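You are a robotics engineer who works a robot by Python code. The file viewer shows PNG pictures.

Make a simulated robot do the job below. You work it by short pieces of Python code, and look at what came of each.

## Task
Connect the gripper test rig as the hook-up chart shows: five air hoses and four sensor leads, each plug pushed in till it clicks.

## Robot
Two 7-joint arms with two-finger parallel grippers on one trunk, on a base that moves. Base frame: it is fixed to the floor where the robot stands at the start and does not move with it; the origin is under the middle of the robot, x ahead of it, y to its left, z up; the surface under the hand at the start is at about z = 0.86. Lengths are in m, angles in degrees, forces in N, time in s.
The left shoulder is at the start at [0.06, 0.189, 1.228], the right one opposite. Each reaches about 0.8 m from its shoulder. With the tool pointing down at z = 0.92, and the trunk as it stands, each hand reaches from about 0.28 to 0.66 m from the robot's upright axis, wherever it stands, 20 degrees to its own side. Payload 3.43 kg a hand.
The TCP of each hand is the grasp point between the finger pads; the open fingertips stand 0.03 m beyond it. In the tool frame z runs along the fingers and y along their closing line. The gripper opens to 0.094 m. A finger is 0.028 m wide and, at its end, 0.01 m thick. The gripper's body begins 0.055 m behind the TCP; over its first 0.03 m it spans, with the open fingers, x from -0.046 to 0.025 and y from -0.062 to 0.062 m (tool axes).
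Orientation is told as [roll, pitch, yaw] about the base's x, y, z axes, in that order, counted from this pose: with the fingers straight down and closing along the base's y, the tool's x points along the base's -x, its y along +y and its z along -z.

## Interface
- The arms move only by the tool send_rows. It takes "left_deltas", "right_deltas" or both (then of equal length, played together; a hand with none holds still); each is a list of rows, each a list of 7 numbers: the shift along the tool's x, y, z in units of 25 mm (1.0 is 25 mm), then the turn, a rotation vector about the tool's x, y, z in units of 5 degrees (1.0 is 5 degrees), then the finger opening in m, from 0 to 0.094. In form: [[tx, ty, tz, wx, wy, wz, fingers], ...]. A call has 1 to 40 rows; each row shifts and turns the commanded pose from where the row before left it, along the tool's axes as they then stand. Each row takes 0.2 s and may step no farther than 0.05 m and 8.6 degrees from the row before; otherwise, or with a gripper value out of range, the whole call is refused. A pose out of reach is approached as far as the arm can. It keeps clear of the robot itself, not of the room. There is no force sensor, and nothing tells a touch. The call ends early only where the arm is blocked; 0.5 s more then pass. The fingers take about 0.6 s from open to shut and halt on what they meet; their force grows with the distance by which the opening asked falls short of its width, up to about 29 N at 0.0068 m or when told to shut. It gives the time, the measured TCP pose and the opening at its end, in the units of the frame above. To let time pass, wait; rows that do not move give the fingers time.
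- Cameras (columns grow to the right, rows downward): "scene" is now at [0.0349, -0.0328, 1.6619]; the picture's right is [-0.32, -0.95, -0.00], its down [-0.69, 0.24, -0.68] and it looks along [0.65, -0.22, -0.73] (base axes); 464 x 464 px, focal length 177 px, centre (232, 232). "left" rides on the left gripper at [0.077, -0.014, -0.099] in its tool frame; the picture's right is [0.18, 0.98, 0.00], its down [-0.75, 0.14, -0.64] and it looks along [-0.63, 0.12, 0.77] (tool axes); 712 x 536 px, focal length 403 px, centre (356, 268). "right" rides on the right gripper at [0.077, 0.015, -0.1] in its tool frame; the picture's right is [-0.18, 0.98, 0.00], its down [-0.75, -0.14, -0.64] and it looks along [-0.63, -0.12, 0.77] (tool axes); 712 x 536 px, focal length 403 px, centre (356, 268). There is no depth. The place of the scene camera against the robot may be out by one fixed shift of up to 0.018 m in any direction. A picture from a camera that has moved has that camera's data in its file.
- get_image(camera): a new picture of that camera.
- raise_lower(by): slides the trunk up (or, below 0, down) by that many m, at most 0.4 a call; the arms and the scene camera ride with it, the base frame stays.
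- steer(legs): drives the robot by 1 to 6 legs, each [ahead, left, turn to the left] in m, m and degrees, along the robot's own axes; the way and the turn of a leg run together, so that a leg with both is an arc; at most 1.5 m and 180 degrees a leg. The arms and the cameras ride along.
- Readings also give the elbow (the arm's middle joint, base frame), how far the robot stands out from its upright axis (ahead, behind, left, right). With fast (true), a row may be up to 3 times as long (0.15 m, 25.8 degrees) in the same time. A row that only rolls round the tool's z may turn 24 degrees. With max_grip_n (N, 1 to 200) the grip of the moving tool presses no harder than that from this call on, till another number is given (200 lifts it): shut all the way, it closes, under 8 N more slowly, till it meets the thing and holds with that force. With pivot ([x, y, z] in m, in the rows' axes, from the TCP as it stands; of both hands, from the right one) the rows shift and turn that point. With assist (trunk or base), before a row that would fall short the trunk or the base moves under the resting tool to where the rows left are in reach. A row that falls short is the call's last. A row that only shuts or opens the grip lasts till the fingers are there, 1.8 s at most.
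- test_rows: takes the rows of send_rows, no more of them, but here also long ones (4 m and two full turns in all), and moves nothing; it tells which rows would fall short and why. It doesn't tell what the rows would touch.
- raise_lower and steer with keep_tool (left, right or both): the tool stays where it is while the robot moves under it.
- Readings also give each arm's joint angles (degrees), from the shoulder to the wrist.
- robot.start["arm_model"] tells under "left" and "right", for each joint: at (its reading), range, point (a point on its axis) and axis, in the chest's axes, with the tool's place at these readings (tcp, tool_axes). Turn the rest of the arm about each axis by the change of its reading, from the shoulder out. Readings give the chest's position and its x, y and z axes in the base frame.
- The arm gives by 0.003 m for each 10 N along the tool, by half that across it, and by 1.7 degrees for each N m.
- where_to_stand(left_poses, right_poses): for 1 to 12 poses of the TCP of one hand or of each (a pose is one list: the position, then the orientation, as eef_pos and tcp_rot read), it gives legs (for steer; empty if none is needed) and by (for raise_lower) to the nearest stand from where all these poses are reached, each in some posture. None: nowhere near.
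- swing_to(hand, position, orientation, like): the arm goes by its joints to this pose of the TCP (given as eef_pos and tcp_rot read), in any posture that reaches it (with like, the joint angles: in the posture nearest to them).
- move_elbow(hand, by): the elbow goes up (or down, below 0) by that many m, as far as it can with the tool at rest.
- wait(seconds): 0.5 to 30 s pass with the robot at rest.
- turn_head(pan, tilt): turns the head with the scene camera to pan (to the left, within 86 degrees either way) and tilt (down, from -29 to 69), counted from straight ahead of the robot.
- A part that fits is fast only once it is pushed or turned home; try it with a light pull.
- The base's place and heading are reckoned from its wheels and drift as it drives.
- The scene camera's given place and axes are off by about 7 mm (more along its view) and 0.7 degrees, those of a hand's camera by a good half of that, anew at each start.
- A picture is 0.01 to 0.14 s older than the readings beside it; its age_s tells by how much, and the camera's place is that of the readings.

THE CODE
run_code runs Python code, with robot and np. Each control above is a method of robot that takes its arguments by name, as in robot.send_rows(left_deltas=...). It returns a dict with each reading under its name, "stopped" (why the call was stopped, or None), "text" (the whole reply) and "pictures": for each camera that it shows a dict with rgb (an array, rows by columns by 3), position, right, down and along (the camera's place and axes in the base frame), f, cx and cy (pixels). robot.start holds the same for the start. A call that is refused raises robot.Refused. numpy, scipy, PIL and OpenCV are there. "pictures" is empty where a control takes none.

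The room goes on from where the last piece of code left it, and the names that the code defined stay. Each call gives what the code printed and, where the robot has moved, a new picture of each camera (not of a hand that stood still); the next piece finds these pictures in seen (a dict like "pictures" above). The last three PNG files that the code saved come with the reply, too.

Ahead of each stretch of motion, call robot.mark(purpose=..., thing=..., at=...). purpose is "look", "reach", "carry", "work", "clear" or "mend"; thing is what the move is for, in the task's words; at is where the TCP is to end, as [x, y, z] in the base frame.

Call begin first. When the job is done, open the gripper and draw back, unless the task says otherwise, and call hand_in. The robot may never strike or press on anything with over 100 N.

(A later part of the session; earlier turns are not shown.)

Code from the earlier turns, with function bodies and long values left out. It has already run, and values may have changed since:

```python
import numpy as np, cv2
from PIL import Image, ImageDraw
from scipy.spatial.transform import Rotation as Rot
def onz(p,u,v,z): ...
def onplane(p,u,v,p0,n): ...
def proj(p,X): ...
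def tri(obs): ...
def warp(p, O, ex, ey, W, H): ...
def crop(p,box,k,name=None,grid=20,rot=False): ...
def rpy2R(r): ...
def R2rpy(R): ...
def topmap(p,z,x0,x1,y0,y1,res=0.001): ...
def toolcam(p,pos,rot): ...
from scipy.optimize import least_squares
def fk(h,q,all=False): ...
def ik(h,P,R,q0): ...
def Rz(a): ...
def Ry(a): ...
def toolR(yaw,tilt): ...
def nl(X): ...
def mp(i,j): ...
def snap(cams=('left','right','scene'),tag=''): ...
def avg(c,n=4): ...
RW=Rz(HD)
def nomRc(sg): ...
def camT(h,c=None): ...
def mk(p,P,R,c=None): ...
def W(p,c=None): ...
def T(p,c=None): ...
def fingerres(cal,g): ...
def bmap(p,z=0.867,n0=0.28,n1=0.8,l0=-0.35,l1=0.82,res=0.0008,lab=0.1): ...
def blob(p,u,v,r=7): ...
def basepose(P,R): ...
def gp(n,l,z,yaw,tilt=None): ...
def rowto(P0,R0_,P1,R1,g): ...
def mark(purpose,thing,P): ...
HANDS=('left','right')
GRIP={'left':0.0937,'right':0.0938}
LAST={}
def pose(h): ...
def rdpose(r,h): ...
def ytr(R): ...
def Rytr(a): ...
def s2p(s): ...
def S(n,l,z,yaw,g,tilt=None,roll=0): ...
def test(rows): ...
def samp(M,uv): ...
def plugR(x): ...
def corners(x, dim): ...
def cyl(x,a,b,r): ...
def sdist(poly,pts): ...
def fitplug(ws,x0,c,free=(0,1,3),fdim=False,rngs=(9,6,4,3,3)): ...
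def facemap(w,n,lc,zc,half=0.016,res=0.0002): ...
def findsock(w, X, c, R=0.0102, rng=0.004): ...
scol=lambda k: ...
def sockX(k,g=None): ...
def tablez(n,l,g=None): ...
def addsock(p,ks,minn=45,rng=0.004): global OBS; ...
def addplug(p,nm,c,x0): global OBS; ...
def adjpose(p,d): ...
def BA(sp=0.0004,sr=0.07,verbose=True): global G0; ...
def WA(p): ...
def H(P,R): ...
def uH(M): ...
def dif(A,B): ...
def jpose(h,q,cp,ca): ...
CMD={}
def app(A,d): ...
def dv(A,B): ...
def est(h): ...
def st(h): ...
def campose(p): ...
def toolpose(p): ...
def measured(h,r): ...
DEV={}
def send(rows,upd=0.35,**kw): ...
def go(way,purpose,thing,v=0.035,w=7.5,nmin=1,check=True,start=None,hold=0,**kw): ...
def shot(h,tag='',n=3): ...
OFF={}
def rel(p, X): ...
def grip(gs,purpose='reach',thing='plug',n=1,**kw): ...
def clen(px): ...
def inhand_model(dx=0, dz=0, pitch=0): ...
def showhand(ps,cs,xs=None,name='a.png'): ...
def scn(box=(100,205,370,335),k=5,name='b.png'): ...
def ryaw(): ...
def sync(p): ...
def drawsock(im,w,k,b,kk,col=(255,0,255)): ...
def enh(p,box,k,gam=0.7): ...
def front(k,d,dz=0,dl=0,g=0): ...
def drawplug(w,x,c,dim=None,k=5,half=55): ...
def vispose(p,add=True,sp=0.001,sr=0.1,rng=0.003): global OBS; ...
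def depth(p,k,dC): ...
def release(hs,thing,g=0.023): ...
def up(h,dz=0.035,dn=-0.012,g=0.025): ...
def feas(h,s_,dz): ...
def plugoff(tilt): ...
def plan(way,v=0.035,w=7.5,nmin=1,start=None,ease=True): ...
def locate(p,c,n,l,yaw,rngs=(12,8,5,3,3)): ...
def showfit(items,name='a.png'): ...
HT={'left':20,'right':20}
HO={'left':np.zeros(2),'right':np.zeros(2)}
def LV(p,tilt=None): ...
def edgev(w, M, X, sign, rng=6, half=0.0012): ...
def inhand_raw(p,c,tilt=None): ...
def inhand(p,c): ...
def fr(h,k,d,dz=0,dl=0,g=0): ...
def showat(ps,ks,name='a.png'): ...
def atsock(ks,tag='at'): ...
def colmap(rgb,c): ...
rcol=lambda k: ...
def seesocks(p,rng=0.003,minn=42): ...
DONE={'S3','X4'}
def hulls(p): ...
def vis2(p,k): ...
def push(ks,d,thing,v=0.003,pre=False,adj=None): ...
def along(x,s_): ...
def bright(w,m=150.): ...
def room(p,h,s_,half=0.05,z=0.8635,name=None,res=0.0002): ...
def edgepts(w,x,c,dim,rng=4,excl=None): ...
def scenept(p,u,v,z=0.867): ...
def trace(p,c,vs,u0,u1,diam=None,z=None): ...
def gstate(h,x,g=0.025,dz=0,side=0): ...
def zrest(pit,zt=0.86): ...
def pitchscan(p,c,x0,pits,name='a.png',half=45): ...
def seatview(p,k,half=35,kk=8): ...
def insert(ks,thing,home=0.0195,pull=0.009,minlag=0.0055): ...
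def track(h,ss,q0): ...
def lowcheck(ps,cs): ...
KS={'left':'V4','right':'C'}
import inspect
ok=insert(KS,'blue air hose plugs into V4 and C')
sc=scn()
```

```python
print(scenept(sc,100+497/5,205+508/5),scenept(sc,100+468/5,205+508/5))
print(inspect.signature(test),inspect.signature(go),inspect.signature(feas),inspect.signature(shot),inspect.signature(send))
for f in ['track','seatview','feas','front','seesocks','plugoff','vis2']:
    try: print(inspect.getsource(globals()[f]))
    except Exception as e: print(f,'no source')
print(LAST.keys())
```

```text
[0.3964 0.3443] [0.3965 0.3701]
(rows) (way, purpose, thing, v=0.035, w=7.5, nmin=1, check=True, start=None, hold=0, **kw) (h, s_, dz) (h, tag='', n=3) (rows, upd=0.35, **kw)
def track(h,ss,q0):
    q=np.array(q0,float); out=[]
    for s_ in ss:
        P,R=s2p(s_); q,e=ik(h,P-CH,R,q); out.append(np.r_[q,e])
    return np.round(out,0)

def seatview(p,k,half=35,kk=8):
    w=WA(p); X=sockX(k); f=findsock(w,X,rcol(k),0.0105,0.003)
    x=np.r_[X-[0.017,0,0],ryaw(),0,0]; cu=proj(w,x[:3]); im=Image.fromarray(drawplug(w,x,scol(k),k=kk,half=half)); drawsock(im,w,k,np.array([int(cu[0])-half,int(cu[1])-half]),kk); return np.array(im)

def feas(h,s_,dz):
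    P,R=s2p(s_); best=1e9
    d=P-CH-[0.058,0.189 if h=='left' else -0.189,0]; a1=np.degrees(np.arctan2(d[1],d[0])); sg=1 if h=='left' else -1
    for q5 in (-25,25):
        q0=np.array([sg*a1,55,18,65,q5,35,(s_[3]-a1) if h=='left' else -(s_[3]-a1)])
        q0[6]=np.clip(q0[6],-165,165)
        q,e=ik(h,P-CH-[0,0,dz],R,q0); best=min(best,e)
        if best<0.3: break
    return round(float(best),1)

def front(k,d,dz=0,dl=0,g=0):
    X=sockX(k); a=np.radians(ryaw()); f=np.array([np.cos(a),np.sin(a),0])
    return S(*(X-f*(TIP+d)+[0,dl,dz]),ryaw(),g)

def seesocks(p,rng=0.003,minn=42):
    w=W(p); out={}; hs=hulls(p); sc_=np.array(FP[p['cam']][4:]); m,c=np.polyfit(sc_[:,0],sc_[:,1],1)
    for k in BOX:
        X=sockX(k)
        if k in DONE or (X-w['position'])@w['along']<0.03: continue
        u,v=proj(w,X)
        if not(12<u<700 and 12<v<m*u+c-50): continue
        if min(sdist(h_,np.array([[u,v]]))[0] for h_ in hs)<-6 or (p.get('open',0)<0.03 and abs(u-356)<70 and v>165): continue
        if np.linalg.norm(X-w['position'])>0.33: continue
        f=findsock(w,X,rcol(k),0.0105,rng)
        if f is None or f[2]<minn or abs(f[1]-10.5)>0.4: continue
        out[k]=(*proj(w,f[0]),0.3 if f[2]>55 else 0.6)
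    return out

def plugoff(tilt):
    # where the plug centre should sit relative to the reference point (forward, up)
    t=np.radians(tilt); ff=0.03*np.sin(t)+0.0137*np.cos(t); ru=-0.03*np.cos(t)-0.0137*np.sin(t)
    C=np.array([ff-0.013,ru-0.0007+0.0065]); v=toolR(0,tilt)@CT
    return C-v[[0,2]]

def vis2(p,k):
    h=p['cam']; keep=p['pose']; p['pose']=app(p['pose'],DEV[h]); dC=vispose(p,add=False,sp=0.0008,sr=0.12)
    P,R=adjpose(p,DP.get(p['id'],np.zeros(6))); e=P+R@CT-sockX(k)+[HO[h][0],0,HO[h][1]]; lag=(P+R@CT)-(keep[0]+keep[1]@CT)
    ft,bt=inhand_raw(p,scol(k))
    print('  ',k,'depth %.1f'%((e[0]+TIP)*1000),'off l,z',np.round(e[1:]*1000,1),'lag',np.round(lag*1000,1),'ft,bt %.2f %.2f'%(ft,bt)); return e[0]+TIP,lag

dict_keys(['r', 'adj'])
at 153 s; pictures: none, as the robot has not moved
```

```python
r=LAST['r']; print({k:r[k] for k in r if 'joint' in k or 'elbow' in k})
way={'left':[up('left'),S(0.57,0.44,0.975,25,0.026,17),S(0.43,0.355,0.94,76,0.026),S(0.396,0.344,0.90,86,0.026)],
     'right':[up('right'),S(0.58,0.15,0.985,-25,0.026,18),S(0.43,-0.055,0.94,-92,0.026),S(0.398,-0.076,0.90,-105,0.026)]}
s0={h:st(h) for h in HANDS}
rows,ss=plan(way,v=[0.02,0.042,0.042,0.025])
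print(len(rows['left'])); print(test(rows))
for h in HANDS:
    q0=[r[k] for k in r if 'joint' in k and h in k][0]
    print(track(h,ss[h],q0))
```

```text
{'left_joint angles': [5.6, 75.6, -22.9, 105.7, -133.6, -1.9, 128.8], 'left_elbow': [0.6323, -0.0827, 1.3637], 'right_joint angles': [-29.0, 69.0, 7.3, 65.0, -20.0, 24.3, 45.7], 'right_elbow': [0.4251, -0.2338, 1.3195], "left joints allow a turn about the tool's z of": [330.0, -80.0], "right joints allow a turn about the tool's z of": [130.0, -210.0]}
19
every row is in reach
[[   6.   70.  -18.  105. -148.   -3.  143.    0.]
 [   6.   68.  -17.  105. -153.   -4.  148.    0.]
 [   6.   65.  -17.  108. -155.   -4.  151.    0.]
 [   6.   61.  -17.  112. -155.   -4.  151.    0.]
 [   6.   55.  -12.  117. -163.   -1.  164.    2.]
 [   5.   51.  -12.  124.  -95.    3.  103.    0.]
 [   4.   38.    5.  121. -103.    5.  120.    0.]
 [   3.   31.   15.  120. -106.    7.  130.    0.]
 [   1.   26.   22.  119. -107.    9.  137.    0.]
 [  -1.   23.   27.  120. -105.   12.  144.    0.]
 [  -5.   21.   30.  120. -103.   14.  151.    0.]
 [  -8.   20.   32.  121.  -99.   16.  156.    0.]
 [ -12.   20.   33.  121.  -95.   17.  162.    0.]
 [ -16.   21.   33.  121.  -90.   19.  166.    0.]
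 [ -20.   22.   34.  121.  -85.   20.  170.    0.]
 [ -24.   21.   38.  119.  -78.   20.  171.    0.]
 [ -26.   18.   44.  115.  -70.   21.  171.    0.]
 [ -28.   15.   52.  110.  -64.   21.  171.    0.]
 [ -31.   12.   63.  102.  -57.   22.  171.    0.]
 [ -31.   11.   68.   98.  -55.   22.  171.    0.]]
[[-29.  67.   7.  66. -18.  27.  43.   0.]
 [-29.  65.   7.  67. -18.  27.  43.   0.]
 [-29.  62.   7.  71. -18.  27.  44.   0.]
 [-30.  57.   8.  75. -19.  26.  46.   0.]
 [-29.  49.  12.  83. -25.  23.  56.   0.]
 [-29.  40.  18.  91. -33.  21.  71.   0.]
 [-27.  30.  26.  96. -41.  20.  87.   0.]
 [-26.  24.  32.  99. -47.  20.  98.   0.]
 [-25.  19.  38. 100. -51.  20. 107.   0.]
 [-23.  15.  43. 102. -54.  21. 116.   0.]
 [-21.  11.  47. 102. -55.  22. 123.   0.]
 [-18.   8.  51. 103. -57.  22. 129.   0.]
 [-15.   6.  55. 103. -58.  23. 134.   0.]
 [-12.   4.  58. 103. -58.  23. 139.   0.]
 [ -9.   3.  61. 102. -59.  23. 144.   0.]
 [ -6.   3.  63. 102. -59.  23. 148.   0.]
 [ -3.   2.  66. 101. -59.  23. 151.   0.]
 [ -0.   2.  70.  99. -60.  23. 156.   0.]
 [  2.   3.  75.  95. -61.  22. 161.   0.]
 [  3.   3.  77.  93. -62.  22. 163.   0.]]
at 153 s; pictures: scene
```

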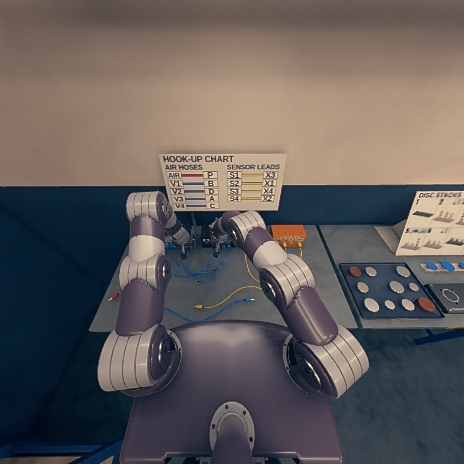

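```python
release(HANDS,'blue air hose plugs in V4 and C')
HT.update(left=20,right=20)
way={'left':[up('left'),S(0.56,0.455,0.975,20,0.026,16),S(0.43,0.36,0.94,74,0.026),S(0.396,0.344,0.90,86,0.026)],
     'right':[up('right'),S(0.58,0.15,0.985,-25,0.026,18),S(0.43,-0.055,0.94,-92,0.026),S(0.398,-0.076,0.90,-105,0.026)]}
go(way,'reach','yellow sensor lead plugs (S1 to X3)',v=[0.02,0.042,0.042,0.025])
r=LAST['r']; print({k:r[k] for k in r if 'joint' in k})
a=shot('left','hovY4l'); b=shot('right','hovY4r')
xl=locate(a,'y',0.396,0.344,86); xr=locate(b,'y',0.398,-0.076,-105)
Image.fromarray(np.hstack([drawplug(W(a),xl,'y',k=5,half=50),drawplug(W(b),xr,'y',k=5,half=50)])).save('a.png')
Image.fromarray(np.hstack([room(a,'left',gstate('left',xl,0.023)),room(b,'right',gstate('right',xr,0.023))])).save('b.png')
```

```text
open [0.0227, 0.0229]
left 19 rows t=159.9 at [0.396 0.344 0.9  ] [86. 20. -0.] dev [12.5 -3.3  4.6] [2.3 6.8 0.5] open 0.0258
right 19 rows t=159.9 at [ 0.3985 -0.0765  0.8999] [-105.   20.    0.] dev [ 1.3 -1.4 -0.4] [ 0.  -0.1  0. ] open 0.0259
{'left_joint angles': [-29.3, 64.9, -27.5, 147.9, -58.1, 19.6, 173.7], 'right_joint angles': [2.7, 2.8, 73.3, 97.0, -61.5, 22.3, 162.5], "left joints allow a turn about the tool's z of": [360.0, -10.0], "right joints allow a turn about the tool's z of": [20.0, -360.0]}
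left plug [ 0.3918  0.3407  0.8669 83.2517] err 0.38 [136]
right plug [   0.3957   -0.0763    0.8668 -106.0461] err 0.32 [140]
at 160 s; pictures: scene, right, left, a.png, b.png
```

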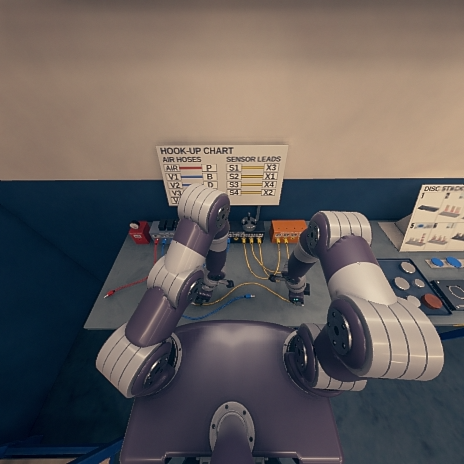

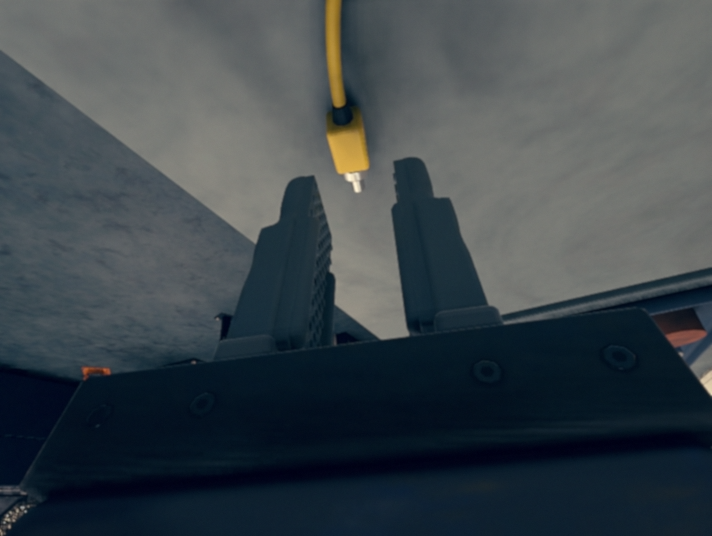

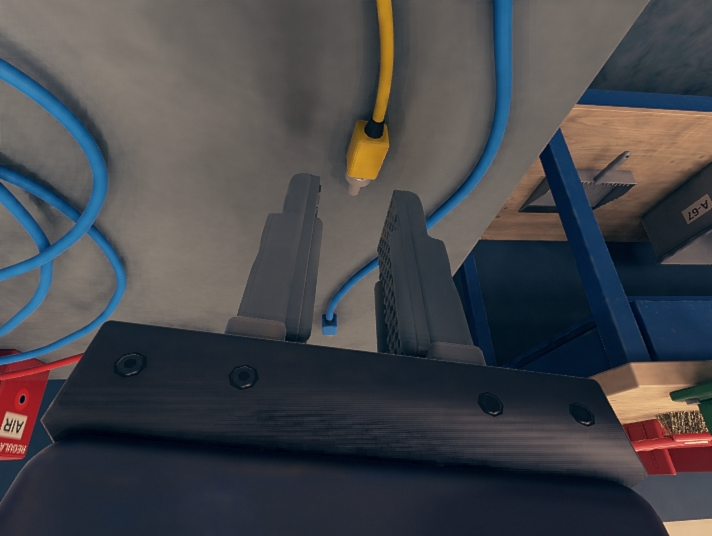

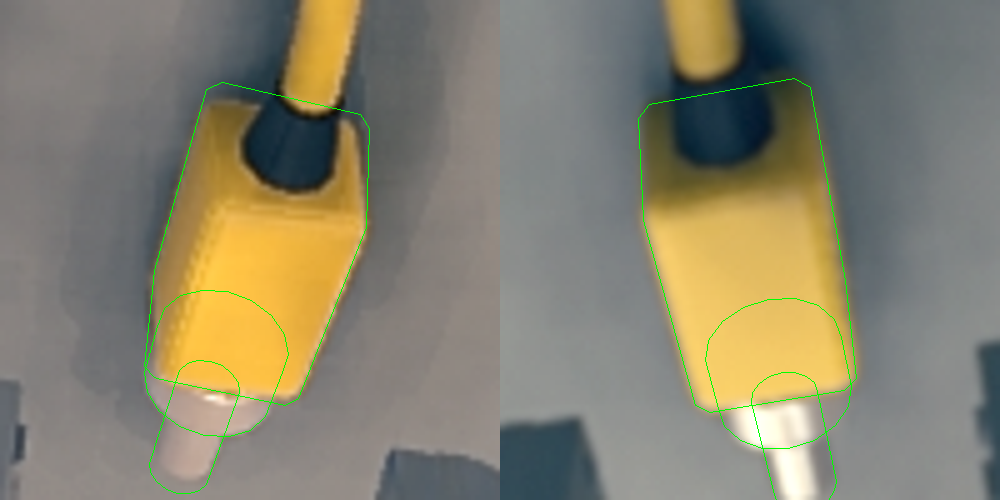

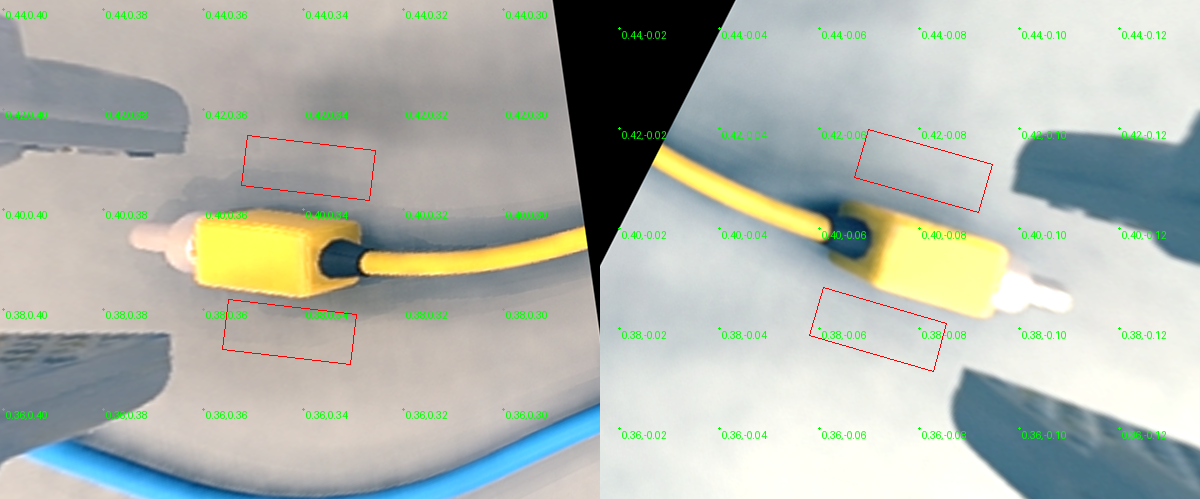

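```python
r=LAST['r']; cp,ca=r['chest position'],r['chest axes']; q0=np.array(r['left_joint angles'])
Pj,Rj=jpose('left',q0,cp,ca); Pe,Re=est('left'); print(Pj,Pe,Rot.from_matrix(Rj@Re.T).as_rotvec(degrees=True))
def fam(h,s_,q2s,qi,dz=0):
    P,R=s2p(s_); out=[]; qq=np.array(qi,float)
    for q2 in q2s:
        def f_(x):
            q=np.r_[x[0],q2,x[1:]]; Pj,Rj=jpose(h,q,np.array(cp)+[0,0,dz],ca); return np.r_[(Pj-P)*1000,Rot.from_matrix(Rj@R.T).as_rotvec(degrees=True)*3]
        z=least_squares(f_,np.r_[qq[0],qq[2:]]); qq=np.r_[z.x[0],q2,z.x[1:]]
        # elbow height
        a2=np.radians(qq[1]-25.03); a3=np.radians(qq[1]+qq[2]-25.03-21.46)
        ez=cp[2]+dz+0.0003+(-0.0669*np.sin(a2)+0.144*np.cos(a2))+(-0.1388*np.sin(a3)+0.0843*np.cos(a3))
        out.append(np.r_[qq,np.linalg.norm(z.fun),ez*1000])
    return np.round(out,1)
print(fam('left',st('left'),[70,65,60,55,50,40,30,20,10,5,0,-5,-10],q0))
print(fam('left',gstate('left',xl),[70,65,60,55,50,40,30,20,10,5,0,-5,-10],q0))
rows,ss=plan({'left':[gstate('left',xl,dz=0.012),gstate('left',xl)]},v=[0.014,0.01]); print(test(rows))
```

```text
[0.4053 0.3313 0.932 ] [0.3953 0.334  0.9271] [2.2499 6.7385 0.5671]
[[ -31.1   70.   -38.1  159.4  -95.8   17.8  214.8    0.  1392. ]
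 [ -31.1   65.   -26.7  154.5 -100.3   18.   219.5    0.  1391.4]
 [ -31.1   60.   -16.1  149.5 -102.1   18.1  221.5    0.  1391.2]
 [ -31.1   55.    -6.3  144.7 -101.9   18.1  221.2    0.  1391.2]
 [ -31.1   50.     2.9  139.8 -100.    18.   219.2    0.  1391.5]
 [ -31.1   40.    20.   130.1  -92.    17.7  210.8    0.  1392.4]
 [ -31.1   30.    35.7  120.5  -79.9   18.   198.1    0.  1392.6]
 [ -31.1   20.    50.3  111.   -66.2   19.4  183.7    0.  1391.2]
 [ -31.1   10.    64.3  101.6  -53.7   22.2  170.3    0.  1387.2]
 [ -31.1    5.    71.    97.   -48.4   24.   164.5    0.  1384.1]
 [ -31.1    0.    77.6   92.4  -43.8   26.1  159.4    0.  1380.2]
 [ -31.1   -5.    84.    87.9  -39.8   28.4  154.9    0.  1375.4]
 [ -31.1  -10.    90.4   83.4  -36.4   30.9  151.     0.  1369.8]]
[[ -32.7   70.   -21.3  149.8 -116.9   20.1  235.9    0.  1354.4]
 [ -32.7   65.   -11.2  145.  -117.5   20.3  236.5    0.  1354.2]
 [ -32.7   60.    -1.7  140.1 -116.6   20.1  235.6    0.  1354.6]
 [ -32.7   55.     7.4  135.2 -114.4   19.7  233.3    0.  1355.3]
 [ -32.7   50.    16.   130.3 -111.1   19.2  229.7    0.  1356.3]
 [ -32.7   40.    32.2  120.4 -100.9   18.2  219.     0.  1358.4]
 [ -32.7   30.    47.4  110.6  -86.7   17.9  204.1    0.  1359.6]
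 [ -32.7   20.    61.8  100.8  -70.8   19.   187.4    0.  1358.6]
 [ -32.7   10.    75.7   91.   -56.4   21.6  172.     0.  1354.9]
 [ -32.7    5.    82.5   86.2  -50.4   23.5  165.5    0.  1351.7]
 [ -32.7    0.    89.1   81.3  -45.2   25.6  159.8    0.  1347.7]
 [ -32.7   -5.    95.7   76.4  -40.8   28.   154.8    0.  1342.7]
 [ -32.7  -10.   102.2   71.6  -37.1   30.6  150.6    0.  1336.8]]
every row is in reach
at 160 s; pictures: scene
```

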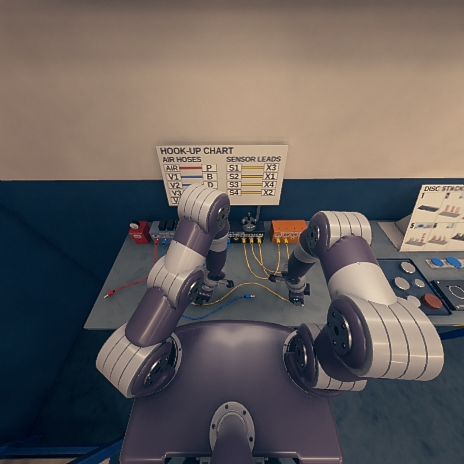

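```python
print(CMD, GRIP)
import dis
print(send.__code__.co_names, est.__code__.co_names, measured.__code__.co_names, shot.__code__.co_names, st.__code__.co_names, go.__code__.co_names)
tgt=gstate('left',xl,0.026,dz=0.03)
F=fam('left',tgt,[20,10,5,2,0,-3],[-31,20,50,111,-66,19,183]); print(F)
q1=F[3,:7]
for t_ in np.linspace(0,1,9):
    Pj,Rj=jpose('left',q0+(q1-q0)*t_,cp,ca); tipz=min((Pj+Rj@np.array([xx,yy,0.03]))[2] for xx in(-.014,.014) for yy in(-.023,.023)); print(np.round(Pj,4),round(tipz,4))
P,R=app(s2p(tgt),-OFF['left']); print(RW@P, R2rpy(RW@R))
Pc,Rc=CMD['right'] if isinstance(CMD['right'],tuple) else CMD['right']; print(RW@Pc,R2rpy(RW@Rc))
```

```text
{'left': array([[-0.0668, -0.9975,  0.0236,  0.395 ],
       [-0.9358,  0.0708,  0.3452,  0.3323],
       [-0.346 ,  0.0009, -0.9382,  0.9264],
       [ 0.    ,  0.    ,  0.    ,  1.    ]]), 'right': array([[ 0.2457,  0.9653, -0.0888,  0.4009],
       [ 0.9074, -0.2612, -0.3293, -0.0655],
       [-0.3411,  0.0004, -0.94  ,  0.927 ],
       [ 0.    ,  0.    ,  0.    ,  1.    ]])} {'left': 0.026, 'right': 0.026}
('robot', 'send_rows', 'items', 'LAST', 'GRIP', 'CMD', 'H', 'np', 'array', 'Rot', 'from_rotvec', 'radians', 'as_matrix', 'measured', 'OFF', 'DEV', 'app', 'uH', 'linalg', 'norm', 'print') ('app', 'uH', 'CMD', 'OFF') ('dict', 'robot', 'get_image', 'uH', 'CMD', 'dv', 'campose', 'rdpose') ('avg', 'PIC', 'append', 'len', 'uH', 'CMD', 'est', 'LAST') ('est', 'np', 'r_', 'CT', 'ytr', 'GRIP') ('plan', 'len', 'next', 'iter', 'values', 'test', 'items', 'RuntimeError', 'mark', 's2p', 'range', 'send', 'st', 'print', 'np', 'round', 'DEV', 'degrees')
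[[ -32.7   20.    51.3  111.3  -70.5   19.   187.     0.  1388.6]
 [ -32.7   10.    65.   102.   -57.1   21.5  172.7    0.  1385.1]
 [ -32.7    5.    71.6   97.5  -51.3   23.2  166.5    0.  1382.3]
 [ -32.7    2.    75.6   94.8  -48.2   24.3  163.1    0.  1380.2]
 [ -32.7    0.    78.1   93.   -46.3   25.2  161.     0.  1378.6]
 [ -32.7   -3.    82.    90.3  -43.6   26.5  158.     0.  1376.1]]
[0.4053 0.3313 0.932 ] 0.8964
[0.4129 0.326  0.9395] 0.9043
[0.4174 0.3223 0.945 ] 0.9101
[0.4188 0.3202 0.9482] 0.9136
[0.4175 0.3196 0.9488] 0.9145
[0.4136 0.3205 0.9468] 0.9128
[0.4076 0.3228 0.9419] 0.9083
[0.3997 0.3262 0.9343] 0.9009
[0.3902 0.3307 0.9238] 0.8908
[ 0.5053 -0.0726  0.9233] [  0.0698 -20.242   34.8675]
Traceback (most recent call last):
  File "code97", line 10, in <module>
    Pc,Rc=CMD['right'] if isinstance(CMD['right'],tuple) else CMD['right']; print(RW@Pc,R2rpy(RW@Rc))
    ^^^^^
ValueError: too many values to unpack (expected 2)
at 160 s; pictures: none, as the robot has not moved
```

```python
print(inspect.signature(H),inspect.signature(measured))
mark('mend','yellow sensor lead plug (S1 end)',P)
r=robot.swing_to(hand='left',position=[float(v) for v in RW@P],orientation=[float(v) for v in R2rpy(RW@R)],like=[float(v) for v in q1])
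LAST['r']=r; print(r['text'])
M_=np.eye(4); M_[:3,:3]=R; M_[:3,3]=P; CMD['left']=M_
print(measured('left'),measured('right'),OFF)
```

```text
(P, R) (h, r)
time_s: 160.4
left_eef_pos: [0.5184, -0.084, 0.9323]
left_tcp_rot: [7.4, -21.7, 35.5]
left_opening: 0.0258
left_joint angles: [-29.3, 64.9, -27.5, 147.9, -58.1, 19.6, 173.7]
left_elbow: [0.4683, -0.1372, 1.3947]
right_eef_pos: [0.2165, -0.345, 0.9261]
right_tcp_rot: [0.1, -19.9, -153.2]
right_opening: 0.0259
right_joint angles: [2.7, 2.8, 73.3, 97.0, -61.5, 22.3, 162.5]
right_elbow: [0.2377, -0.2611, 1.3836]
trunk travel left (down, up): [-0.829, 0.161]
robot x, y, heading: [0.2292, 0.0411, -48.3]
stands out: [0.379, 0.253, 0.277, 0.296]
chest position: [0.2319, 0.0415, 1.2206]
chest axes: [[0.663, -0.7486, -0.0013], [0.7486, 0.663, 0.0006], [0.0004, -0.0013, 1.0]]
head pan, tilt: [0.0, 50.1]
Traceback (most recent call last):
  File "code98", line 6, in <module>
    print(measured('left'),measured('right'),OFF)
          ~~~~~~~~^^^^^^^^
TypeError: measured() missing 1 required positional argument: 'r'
at 160 s; pictures: scene
```

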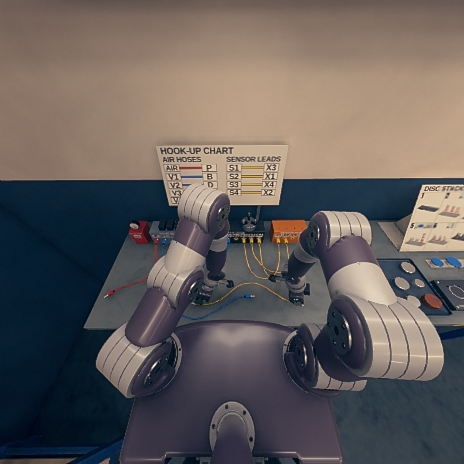

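```python
print({k:v for k,v in r.items() if k not in('pictures','text')})
p=robot.get_image(camera='left'); print(p['text'])
```

```text
{'stopped': None, 'time_s': 160.4, 'left_eef_pos': [0.5184, -0.084, 0.9323], 'left_tcp_rot': [7.4, -21.7, 35.5], 'left_opening': 0.0258, 'left_joint angles': [-29.3, 64.9, -27.5, 147.9, -58.1, 19.6, 173.7], 'left_elbow': [0.4683, -0.1372, 1.3947], 'right_eef_pos': [0.2165, -0.345, 0.9261], 'right_tcp_rot': [0.1, -19.9, -153.2], 'right_opening': 0.0259, 'right_joint angles': [2.7, 2.8, 73.3, 97.0, -61.5, 22.3, 162.5], 'right_elbow': [0.2377, -0.2611, 1.3836], 'trunk travel left (down, up)': [-0.829, 0.161], 'robot x, y, heading': [0.2292, 0.0411, -48.3], 'stands out': [0.379, 0.253, 0.277, 0.296], 'chest position': [0.2319, 0.0415, 1.2206], 'chest axes': [[0.663, -0.7486, -0.0013], [0.7486, 0.663, 0.0006], [0.0004, -0.0013, 1.0]], 'head pan, tilt': [0.0, 50.1]}
taken
at 160 s; pictures: none, as the robot has not moved
```

```python
t_=robot.test_rows(left_deltas=[[0,0,0,0,0,0,0.026]]); print(t_['text'])
t_=robot.test_rows(left_deltas=[[0,0,0,0,0,-1,0.026]]*3); print(t_['text'])
t_=robot.test_rows(left_deltas=[[0,0,1,0,0,0,0.026]]*1); print(t_['text'])
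Pg,Rg=app(s2p(gstate('left',xl)),-OFF['left'])
t_=robot.where_to_stand(left_poses=[[float(v) for v in np.r_[RW@Pg,R2rpy(RW@Rg)]]]); print(t_['text'])
print(RW@P,R2rpy(RW@R),q1)
```

```text
every row is in reach
every row is in reach
every row is in reach
legs: []
by: 0.0
[ 0.5053 -0.0726  0.9233] [  0.0698 -20.242   34.8675] [-32.7   2.   75.6  94.8 -48.2  24.3 163.1]
at 160 s; pictures: scene
```

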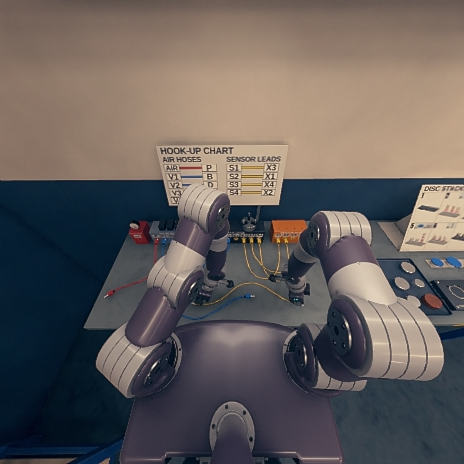

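```python
p=robot.get_image(camera='left'); pp=p['pictures']['left']; print({k:v for k,v in pp.items() if k!='rgb'}); print({k:v for k,v in a.items() if k in('position','right','down','along')})
print(np.abs(pp['rgb'].astype(float)-a['rgb']).mean())
for rows_ in ([[0,0,0,0,0,-6,0.026]],[[0,0,0,0,0,-12,0.026]],[[0,0,-20,0,0,0,0.026]],[[0,20,0,0,0,0,0.026]]):
    print(robot.test_rows(left_deltas=rows_)['text'])
```

```text
{'position': array([ 0.4465, -0.1693,  0.9926]), 'right': array([-0.7443,  0.6659,  0.0507]), 'down': array([0.3409, 0.3135, 0.8863]), 'along': array([ 0.5743,  0.6769, -0.4604]), 'f': 403.1, 'cx': 356.0, 'cy': 268.0, 'age_s': 0.031}
{'position': array([ 0.4465, -0.1693,  0.9926]), 'right': array([-0.7444,  0.6659,  0.0507]), 'down': array([0.3409, 0.3135, 0.8863]), 'along': array([ 0.5742,  0.677 , -0.4604])}
5.943581775113198
left hand would fall short: row 1 (row 1: joint 3, 7 at its end (1 is at the shoulder); short by 0.003 m and 12.0 degrees; another posture of the arm reaches the last pose; with assist the robot looks for a place from which the rows are in reach)
left hand would fall short: row 1 (row 1: joint 3, 7 at its end (1 is at the shoulder); short by 0.002 m and 42.0 degrees; another posture of the arm reaches the last pose; with assist the robot looks for a place from which the rows are in reach)
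left hand would fall short: row 1 (row 1: joint 6 at its end (1 is at the shoulder); short by 0.222 m and 0.0 degrees; no clear posture reaches the last pose from here; it does with the base -0.1 m ahead and 0.0 to the left; it does with the tool turned by [-12.0, -8.0, -5.0] degrees about the base axes; with assist the robot looks for a place from which the rows are in reach)
left hand would fall short: row 1 (row 1: joint 3, 7 at its end (1 is at the shoulder); short by 0.438 m and 1.0 degrees; no clear posture reaches the last pose from here; it does with the base -0.212 m ahead and -0.212 to the left; with assist the robot looks for a place from which the rows are in reach)
at 160 s; pictures: scene
```

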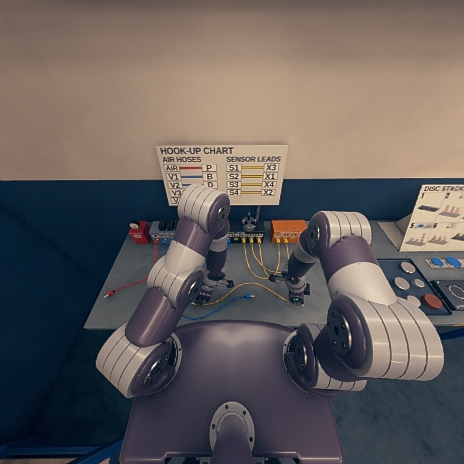

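```python
tgt=gstate('left',xl,0.026,dz=0.06); tgt[3]-=4
F=fam('left',tgt,[20,10,5,2,0,-3],[-31,20,50,111,-66,19,183]); q1=F[4,:7]; print(q1)
P,R=app(s2p(tgt),-OFF['left'])
mark('mend','yellow sensor lead plug (S1 end)',P)
r=robot.swing_to(hand='left',position=[float(v) for v in RW@P],orientation=[float(v) for v in R2rpy(RW@R)],like=[float(v) for v in q1])
LAST['r']=r; print(r['stopped']); print(r['text'])
CMD['left']=H(P,R); print(RW@P,R2rpy(RW@R))
print(measured('left',r),measured('right',r),OFF)
```

```text
[-33.2   0.   67.2 104.4 -49.8  24.4 161.1]
None
time_s: 161.8
left_eef_pos: [0.5071, -0.0898, 0.9484]
left_tcp_rot: [7.4, -23.5, 31.0]
left_opening: 0.0258
left_joint angles: [-33.4, 64.6, -27.5, 147.8, -58.3, 21.5, 173.6]
left_elbow: [0.4498, -0.1416, 1.4089]
right_eef_pos: [0.2165, -0.3451, 0.9259]
right_tcp_rot: [0.1, -19.9, -153.2]
right_opening: 0.0259
right_joint angles: [2.7, 2.0, 78.9, 91.7, -60.3, 22.6, 161.2]
right_elbow: [0.2342, -0.2604, 1.3855]
trunk travel left (down, up): [-0.829, 0.161]
robot x, y, heading: [0.2292, 0.0411, -48.3]
stands out: [0.368, 0.253, 0.279, 0.296]
chest position: [0.2314, 0.0405, 1.234]
chest axes: [[0.663, -0.7486, -0.0012], [0.7486, 0.663, 0.0007], [0.0003, -0.0013, 1.0]]
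head pan, tilt: [0.0, 50.1]
[ 0.5049 -0.072   0.9533] [  0.0876 -20.2369  30.8614]
[ 0.015  -0.0104 -0.005   0.077   0.106   0.0499] [ 0.0011 -0.0022 -0.0004 -0.0003 -0.0007  0.0032] {'left': array([ 0.0003,  0.0017,  0.0007, -0.0043, -0.0006,  0.001 ]), 'right': array([ 0.0002, -0.0012, -0.    , -0.0007,  0.0001,  0.0028])}
at 162 s; pictures: scene, left
```

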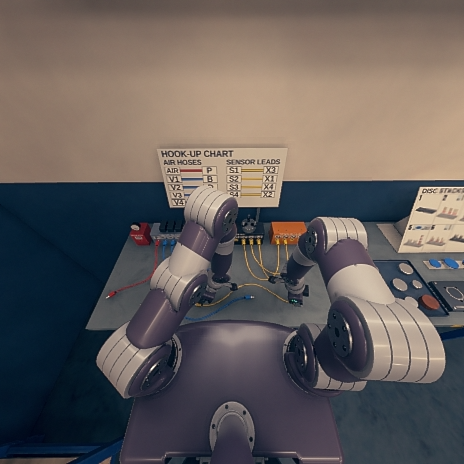

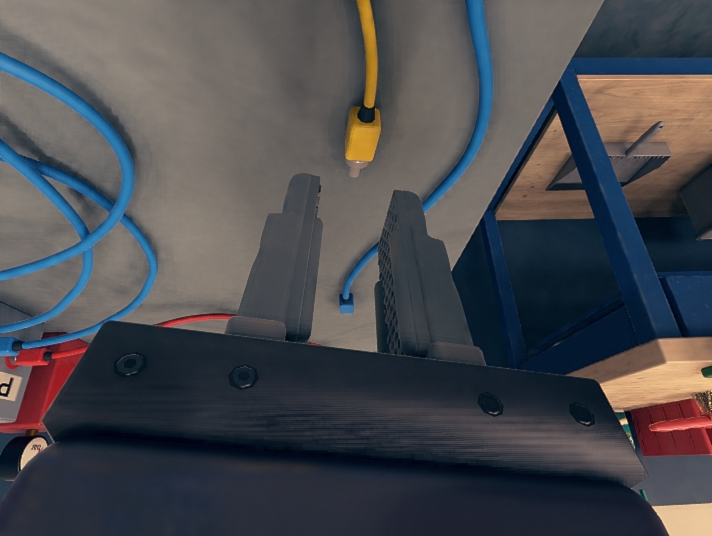

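```python
r=LAST['r']; cp,ca=r['chest position'],r['chest axes']; q0=np.array(r['left_joint angles'])
s1=st('left'); print(s1); s1[4]=2; s1[3]=70; s1[0]+=0.03
print(fam('left',s1,[70,65,60,50,40,30,20,10,0],[-30,70,-35,150,-20,5,130]))
s2=s1.copy(); s2[4]=-4; s2[3]=70
print(fam('left',s2,[70,65,60,50,40,30,20,10,0],[-30,70,-35,150,-20,5,130]))
s2=s1.copy(); s2[4]=12; s2[3]=40
print(fam('left',s2,[70,65,60,50,40,30,20,10,0],[-30,70,-35,150,-90,10,130]))
```

```text
[ 0.3918  0.3406  0.9269 79.2517 20.     -0.      0.026 ]
[[ -13.3   70.   -54.7  168.1 -151.5    4.2  235.     0.  1432.9]
 [ -13.3   65.   -41.5  163.  -163.4    7.   247.     0.  1433.5]
 [ -13.3   60.   -29.6  157.9 -166.8    8.7  250.4    0.  1433.5]
 [ -13.3   50.    -8.8  148.1 -168.1    9.7  251.7    0.  1433.4]
 [ -13.3   40.     9.3  138.4 -165.9    8.2  249.5    0.  1433.6]
 [ -13.3   30.    25.6  129.  -157.4    5.2  240.9    0.  1433.2]
 [ -13.3   20.    40.6  119.6 -103.8    2.   187.2    0.  1431.5]
 [ -13.3   10.    54.7  110.5  -23.5    5.   106.8    0.  1427.4]
 [ -13.3    0.    68.   101.6  -11.1   10.4   94.4    0.  1420.5]]
[[  -7.6   70.   -54.2  167.1  -63.2   -4.4  140.9    0.  1432.3]
 [  -7.6   65.   -41.2  162.   -38.6   -6.3  116.3    0.  1433. ]
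 [  -7.6   60.   -29.5  157.   -30.5   -7.7  108.     0.  1433.1]
 [  -7.6   50.    -8.7  147.1  -27.4   -8.5  104.9    0.  1433.1]
 [  -7.6   40.     9.5  137.5  -32.9   -7.2  110.5    0.  1433.1]
 [  -7.6   30.    25.8  127.9  -53.4   -4.9  131.1    0.  1432.6]
 [  -7.6   20.    41.   118.5 -109.3   -4.1  187.2    0.  1430.6]
 [  -7.6   10.    55.1  109.3 -148.7   -7.5  226.6    0.  1426.2]
 [  -7.6    0.    68.6  100.2 -161.9  -12.7  240.1    0.  1418.9]]
[[ -21.5   70.   -51.2  171.9 -146.7   19.5  209.4    0.  1428. ]
 [ -21.5   65.   -37.6  166.4 -150.9   22.1  213.8    0.  1426.8]
 [ -21.5   60.   -25.8  161.2 -152.7   23.5  215.8    0.  1425.8]
 [ -21.5   50.    -5.4  151.3 -153.2   24.   216.4    0.  1425.5]
 [ -21.5   40.    12.   141.9 -151.1   22.2  214.     0.  1426.7]
 [ -21.5   30.    27.5  132.9 -146.3   19.2  208.9    0.  1428.1]
 [ -21.5   20.    41.7  124.2 -137.4   15.7  199.6    0.  1428.4]
 [ -21.5   10.    55.   115.8 -121.4   12.4  183.1    0.  1426.7]
 [ -21.5    0.    67.4  107.8  -95.    10.6  156.2    0.  1422.3]]
at 162 s; pictures: none, as the robot has not moved
```

```python
for dn_,roll,yaw in ((0.02,14,79),(0.02,-14,79),(0.04,14,75),(0.04,-14,75)):
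    s2=st('left'); s2[0]+=dn_; s2[5]=roll; s2[3]=yaw; s2[2]=0.92
    print(dn_,roll,yaw,np.round(s2p(s2)[0],3)); print(fam('left',s2,[65,60,50,40,20,0],q0))
```

```text
0.02 14 79 [0.417 0.33  0.946]
[[ -26.5   65.   -26.4  141.9  -38.9   23.8  147.2    0.  1404.2]
 [ -26.5   60.   -16.1  137.2  -39.7   23.4  148.     0.  1404.5]
 [ -26.5   50.     3.2  127.2  -38.8   23.9  147.     0.  1404.1]
 [ -26.5   40.    21.2  116.8  -35.5   25.9  143.5    0.  1402.5]
 [ -26.5   20.    54.7   94.3  -27.3   33.6  134.     0.  1392.2]
 [ -26.5    0.    87.4   68.5  -20.8   45.6  125.7    0.  1366. ]]
0.02 -14 79 [0.403 0.332 0.946]
[[ -35.6   65.   -21.6  161.5 -138.7   37.6  256.3    0.  1393.4]
 [ -35.6   60.   -11.3  156.6 -138.9   37.8  256.6    0.  1392.9]
 [ -35.6   50.     6.7  147.1 -137.7   36.8  255.1    0.  1394.8]
 [ -35.6   40.    22.6  138.2 -134.7   34.5  251.4    0.  1398.7]
 [ -35.6   20.    50.1  121.4 -122.9   28.6  237.5    0.  1405.4]
 [ -35.6    0.    73.9  106.3 -101.9   24.3  214.2    0.  1403.9]]
0.04 14 75 [0.436 0.329 0.946]
[[ -25.8   65.   -25.6  138.6  -40.    25.8  143.2    0.  1402.5]
 [ -25.8   60.   -15.4  133.8  -40.6   25.4  143.9    0.  1402.8]
 [ -25.8   50.     3.9  123.8  -39.7   26.   142.8    0.  1402.3]
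 [ -25.8   40.    22.1  113.1  -36.6   28.   139.4    0.  1400. ]
 [ -25.8   20.    56.4   89.6  -28.6   35.7  130.     0.  1387.4]
 [ -25.8    0.    91.1   60.9  -21.9   48.5  121.1    0.  1355.7]]
0.04 -14 75 [0.423 0.333 0.946]
[[ -31.9   65.   -23.2  160.3 -140.3   37.4  249.5    0.  1397.1]
 [ -31.9   60.   -12.8  155.4 -140.7   37.8  249.9    0.  1396.5]
 [ -31.9   50.     5.6  145.8 -139.7   36.9  248.7    0.  1397.9]
 [ -31.9   40.    21.7  136.7 -136.9   34.6  245.3    0.  1401. ]
 [ -31.9   20.    49.9  119.4 -125.8   28.6  232.2    0.  1405.9]
 [ -31.9    0.    74.4  103.7 -105.    23.7  209.1    0.  1402.5]]
at 162 s; pictures: none, as the robot has not moved
```

```python
s2=st('left'); s2[0]+=0.02; s2[5]=14; s2[2]=0.92
go({'left':[s2]},'mend','left arm posture for the yellow plug',v=0.02,upd=0)
r=LAST['r']; print(r['left_joint angles'],r['chest position'],r['left_elbow'])
```

```text
left 2 rows t=163.2 at [0.4118 0.3406 0.92  ] [79.3 20.  14. ] dev [ 0.  -1.4 -1.9] [ 0.4  0.1 -0.1] open 0.0258
[-27.2, 65.8, -19.8, 137.5, -43.1, 22.0, 152.5] [0.2319, 0.0406, 1.2542] [0.4838, -0.1538, 1.4056]
at 163 s; pictures: scene, left
```

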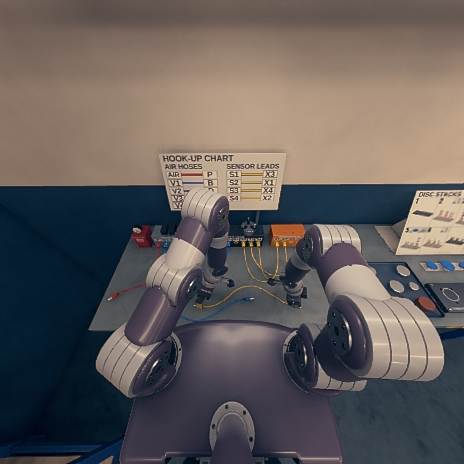

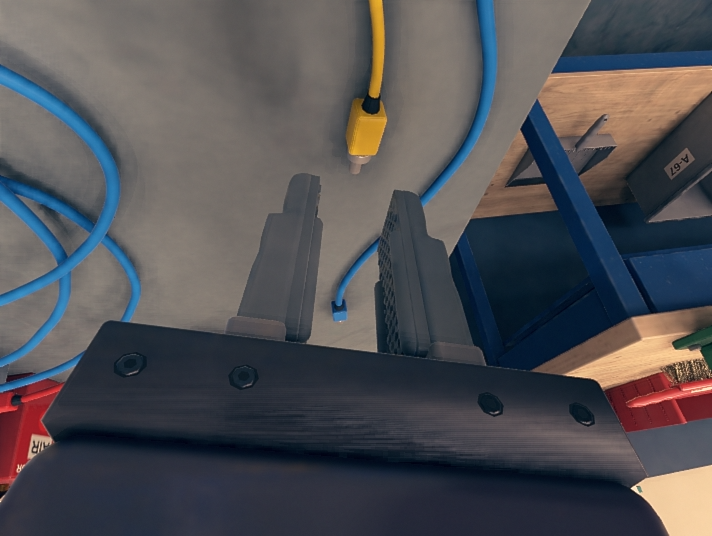

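```python
r=LAST['r']; cp,ca=r['chest position'],r['chest axes']; q0=np.array(r['left_joint angles'])
tgt=st('left'); tgt[0]-=0.008; tgt[2]=0.912; tgt[5]=11; tgt[3]=81
F=fam('left',tgt,[60,40,20,10,6],q0); print(F); q1=F[-1,:7]
for t_ in np.linspace(0,1,7):
    Pj,Rj=jpose('left',q0+(q1-q0)*t_,cp,ca); tipz=min((Pj+Rj@np.array([xx,yy,0.03]))[2] for xx in(-.014,.014) for yy in(-.023,.023)); print(np.round(Pj,4),round(tipz,4))
P,R=app(s2p(tgt),-OFF['left'])
mark('mend','left arm posture for the yellow plug',P)
r=robot.swing_to(hand='left',position=[float(v) for v in RW@P],orientation=[float(v) for v in R2rpy(RW@R)],like=[float(v) for v in q1])
LAST['r']=r; print(r['stopped']); print(r['text'])
CMD['left']=H(P,R); print(RW@P,R2rpy(RW@R))
print(measured('left',r),measured('right',r),OFF)
```

```text
[[ -27.7   60.    -6.4  133.7  -56.4   17.9  168.2    0.  1400.7]
 [ -27.7   40.    29.5  112.9  -45.7   21.   156.9    0.  1399.7]
 [ -27.7   20.    62.1   90.4  -32.1   28.8  142.     0.  1391.5]
 [ -27.7   10.    78.    78.1  -27.    34.3  135.9    0.  1382.1]
 [ -27.7    6.    84.4   72.9  -25.3   36.9  133.8    0.  1376.9]]
[0.4144 0.3289 0.9467] 0.9092
[0.4282 0.3239 0.9536] 0.9165
[0.4354 0.3213 0.9577] 0.9207
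[0.4364 0.3209 0.9584] 0.9215
[0.4316 0.3225 0.9555] 0.9188
[0.4218 0.3258 0.9489] 0.9123
[0.4076 0.3303 0.9386] 0.902
None
time_s: 166.5
left_eef_pos: [0.5157, -0.0865, 0.9389]
left_tcp_rot: [11.0, -20.2, 32.7]
left_opening: 0.0258
left_joint angles: [-28.1, 63.9, -27.5, 146.7, -47.0, 20.6, 158.6]
left_elbow: [0.4725, -0.1322, 1.402]
right_eef_pos: [0.2168, -0.3448, 0.9261]
right_tcp_rot: [0.1, -19.9, -153.2]
right_opening: 0.0259
right_joint angles: [2.6, 1.9, 75.3, 95.4, -60.3, 22.6, 161.2]
right_elbow: [0.2342, -0.2604, 1.3855]
trunk travel left (down, up): [-0.796, 0.194]
robot x, y, heading: [0.2292, 0.0411, -48.3]
stands out: [0.383, 0.253, 0.277, 0.295]
chest position: [0.2313, 0.0415, 1.2241]
chest axes: [[0.663, -0.7486, -0.0012], [0.7486, 0.663, 0.0005], [0.0004, -0.0012, 1.0]]
head pan, tilt: [0.0, 50.1]
[ 0.5162 -0.0858  0.9379] [ 11.0799 -20.2393  32.6124]
[ 0.0004 -0.0005  0.001  -0.0016 -0.0014 -0.0004] [ 0.0011 -0.0018 -0.0003 -0.0004 -0.0008  0.0032] {'left': array([ 0.0003,  0.0017,  0.0007, -0.0043, -0.0006,  0.001 ]), 'right': array([ 0.0002, -0.0012, -0.    , -0.0007,  0.0001,  0.0028])}
at 166 s; pictures: scene, left
```

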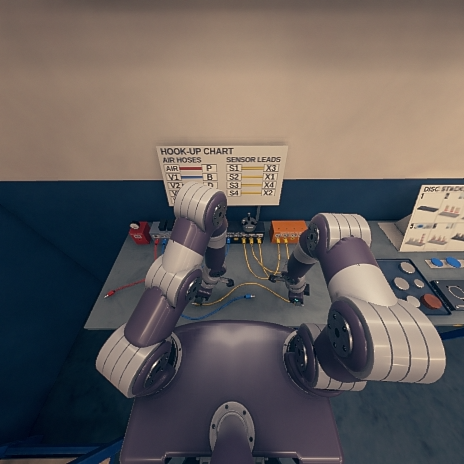

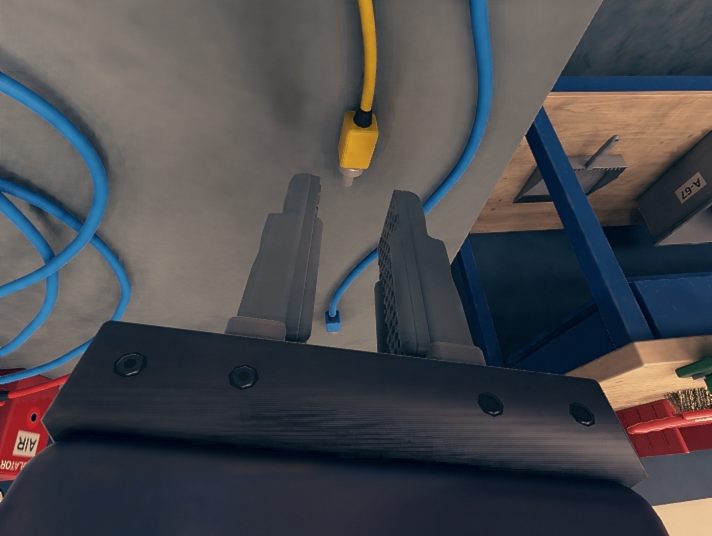

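```python
r=LAST['r']; cp,ca=r['chest position'],r['chest axes']; q0=np.array(r['left_joint angles'])
for z_,roll,yaw,tl_,dn_ in ((1.0,20,75,20,0),(1.02,22,75,15,0),(1.02,26,75,15,0.0),(0.99,26,78,15,-0.03)):
    s2=st('left'); s2[5]=roll; s2[3]=yaw; s2[2]=z_; s2[4]=tl_; s2[0]+=dn_
    for dz_ in (0,0.04):
        print(z_,roll,yaw,tl_,dz_,np.round(s2p(s2)[0],3)); print(fam('left',s2,[65,55,45,35,20],q0,dz_))
```

```text
1.0 20 75 20 0 [0.411 0.329 1.025]
[[ -26.9   65.   -61.6  156.3  -19.6   46.5  122.4    0.  1448.2]
 [ -26.9   55.   -38.4  147.9  -21.3   41.9  124.9    0.  1458. ]
 [ -26.9   45.   -17.3  138.6  -22.1   40.2  125.9    0.  1461.3]
 [ -26.9   35.     2.1  128.7  -21.9   40.7  125.6    0.  1460.4]
 [ -26.9   20.    28.7  113.   -20.3   44.6  123.4    0.  1452.5]]
1.0 20 75 20 0.04 [0.411 0.329 1.025]
[[ -26.9   65.   -43.7  148.9  -24.    36.7  128.3    0.  1467.2]
 [ -26.9   55.   -22.2  139.9  -25.4   34.5  130.1    0.  1470.5]
 [ -26.9   45.    -2.4  130.1  -25.4   34.5  130.1    0.  1470.5]
 [ -26.9   35.    15.9  119.7  -24.3   36.3  128.6    0.  1467.9]
 [ -26.9   20.    41.6  103.3  -21.5   41.6  125.1    0.  1458.8]]
1.02 22 75 15 0 [0.412 0.331 1.046]
[[ -23.2   65.   -70.8  158.2  -13.3   52.7  111.7    0.  1453.2]
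 [ -23.2   55.   -47.   150.4  -14.5   46.9  113.6    0.  1468.1]
 [ -23.2   45.   -25.2  141.5  -15.2   44.1  114.7    0.  1474.6]
 [ -23.2   35.    -5.2  131.8  -15.3   43.8  114.8    0.  1475.2]
 [ -23.2   20.    22.2  116.2  -14.5   46.9  113.6    0.  1468.2]]
1.02 22 75 15 0.04 [0.412 0.331 1.046]
[[ -23.2   65.   -53.1  152.1  -16.    41.5  115.7    0.  1480. ]
 [ -23.2   55.   -30.8  143.5  -17.3   38.   117.4    0.  1486.4]
 [ -23.2   45.   -10.4  134.   -17.7   37.1  117.9    0.  1487.9]
 [ -23.2   35.     8.5  123.9  -17.2   38.2  117.3    0.  1486. ]
 [ -23.2   20.    34.8  107.7  -15.6   42.9  115.1    0.  1477.1]]
1.02 26 75 15 0 [0.414 0.331 1.045]
[[ -22.5   65.   -64.   152.6  -12.1   55.2  110.6    0.  1449.8]
 [ -22.5   55.   -41.4  144.8  -12.9   50.5  112.     0.  1461.9]
 [ -22.5   45.   -20.3  135.8  -13.3   48.4  112.6    0.  1466.7]
 [ -22.5   35.    -0.6  126.   -13.2   48.6  112.5    0.  1466.2]
 [ -22.5   20.    26.7  109.9  -12.5   52.3  111.4    0.  1457.5]]
1.02 26 75 15 0.04 [0.414 0.331 1.045]
[[ -22.5   65.   -47.8  146.6  -14.    45.3  113.6    0.  1473.2]
 [ -22.5   55.   -26.3  138.   -14.7   42.5  114.7    0.  1478.4]
 [ -22.5   45.    -6.2  128.3  -14.9   42.1  114.8    0.  1479.1]
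 [ -22.5   35.    12.5  118.   -14.4   43.6  114.2    0.  1476.4]
 [ -22.5   20.    39.1  101.   -13.2   48.9  112.5    0.  1465.7]]
0.99 26 78 15 0 [0.385 0.331 1.015]
[[ -23.6   65.   -56.9  156.2  -11.3   45.1  115.3    0.  1444.1]
 [ -23.6   55.   -33.9  147.5  -12.2   40.9  116.6    0.  1451.4]
 [ -23.6   45.   -13.1  138.   -12.5   39.6  117.1    0.  1453.4]
 [ -23.6   35.     5.9  128.   -12.3   40.5  116.7    0.  1452. ]
 [ -23.6   20.    32.   112.3  -11.3   45.   115.3    0.  1444.2]]
0.99 26 78 15 0.04 [0.385 0.331 1.015]
[[ -23.6   65.   -38.7  147.9  -13.8   35.4  118.7    0.  1458.8]
 [ -23.6   55.   -17.5  138.6  -14.5   33.5  119.5    0.  1460.7]
 [ -23.6   45.     1.9  128.7  -14.3   34.   119.3    0.  1460.2]
 [ -23.6   35.    19.9  118.3  -13.5   36.3  118.3    0.  1457.7]
 [ -23.6   20.    45.2  101.9  -11.8   42.3  116.1    0.  1449. ]]
at 166 s; pictures: none, as the robot has not moved
```

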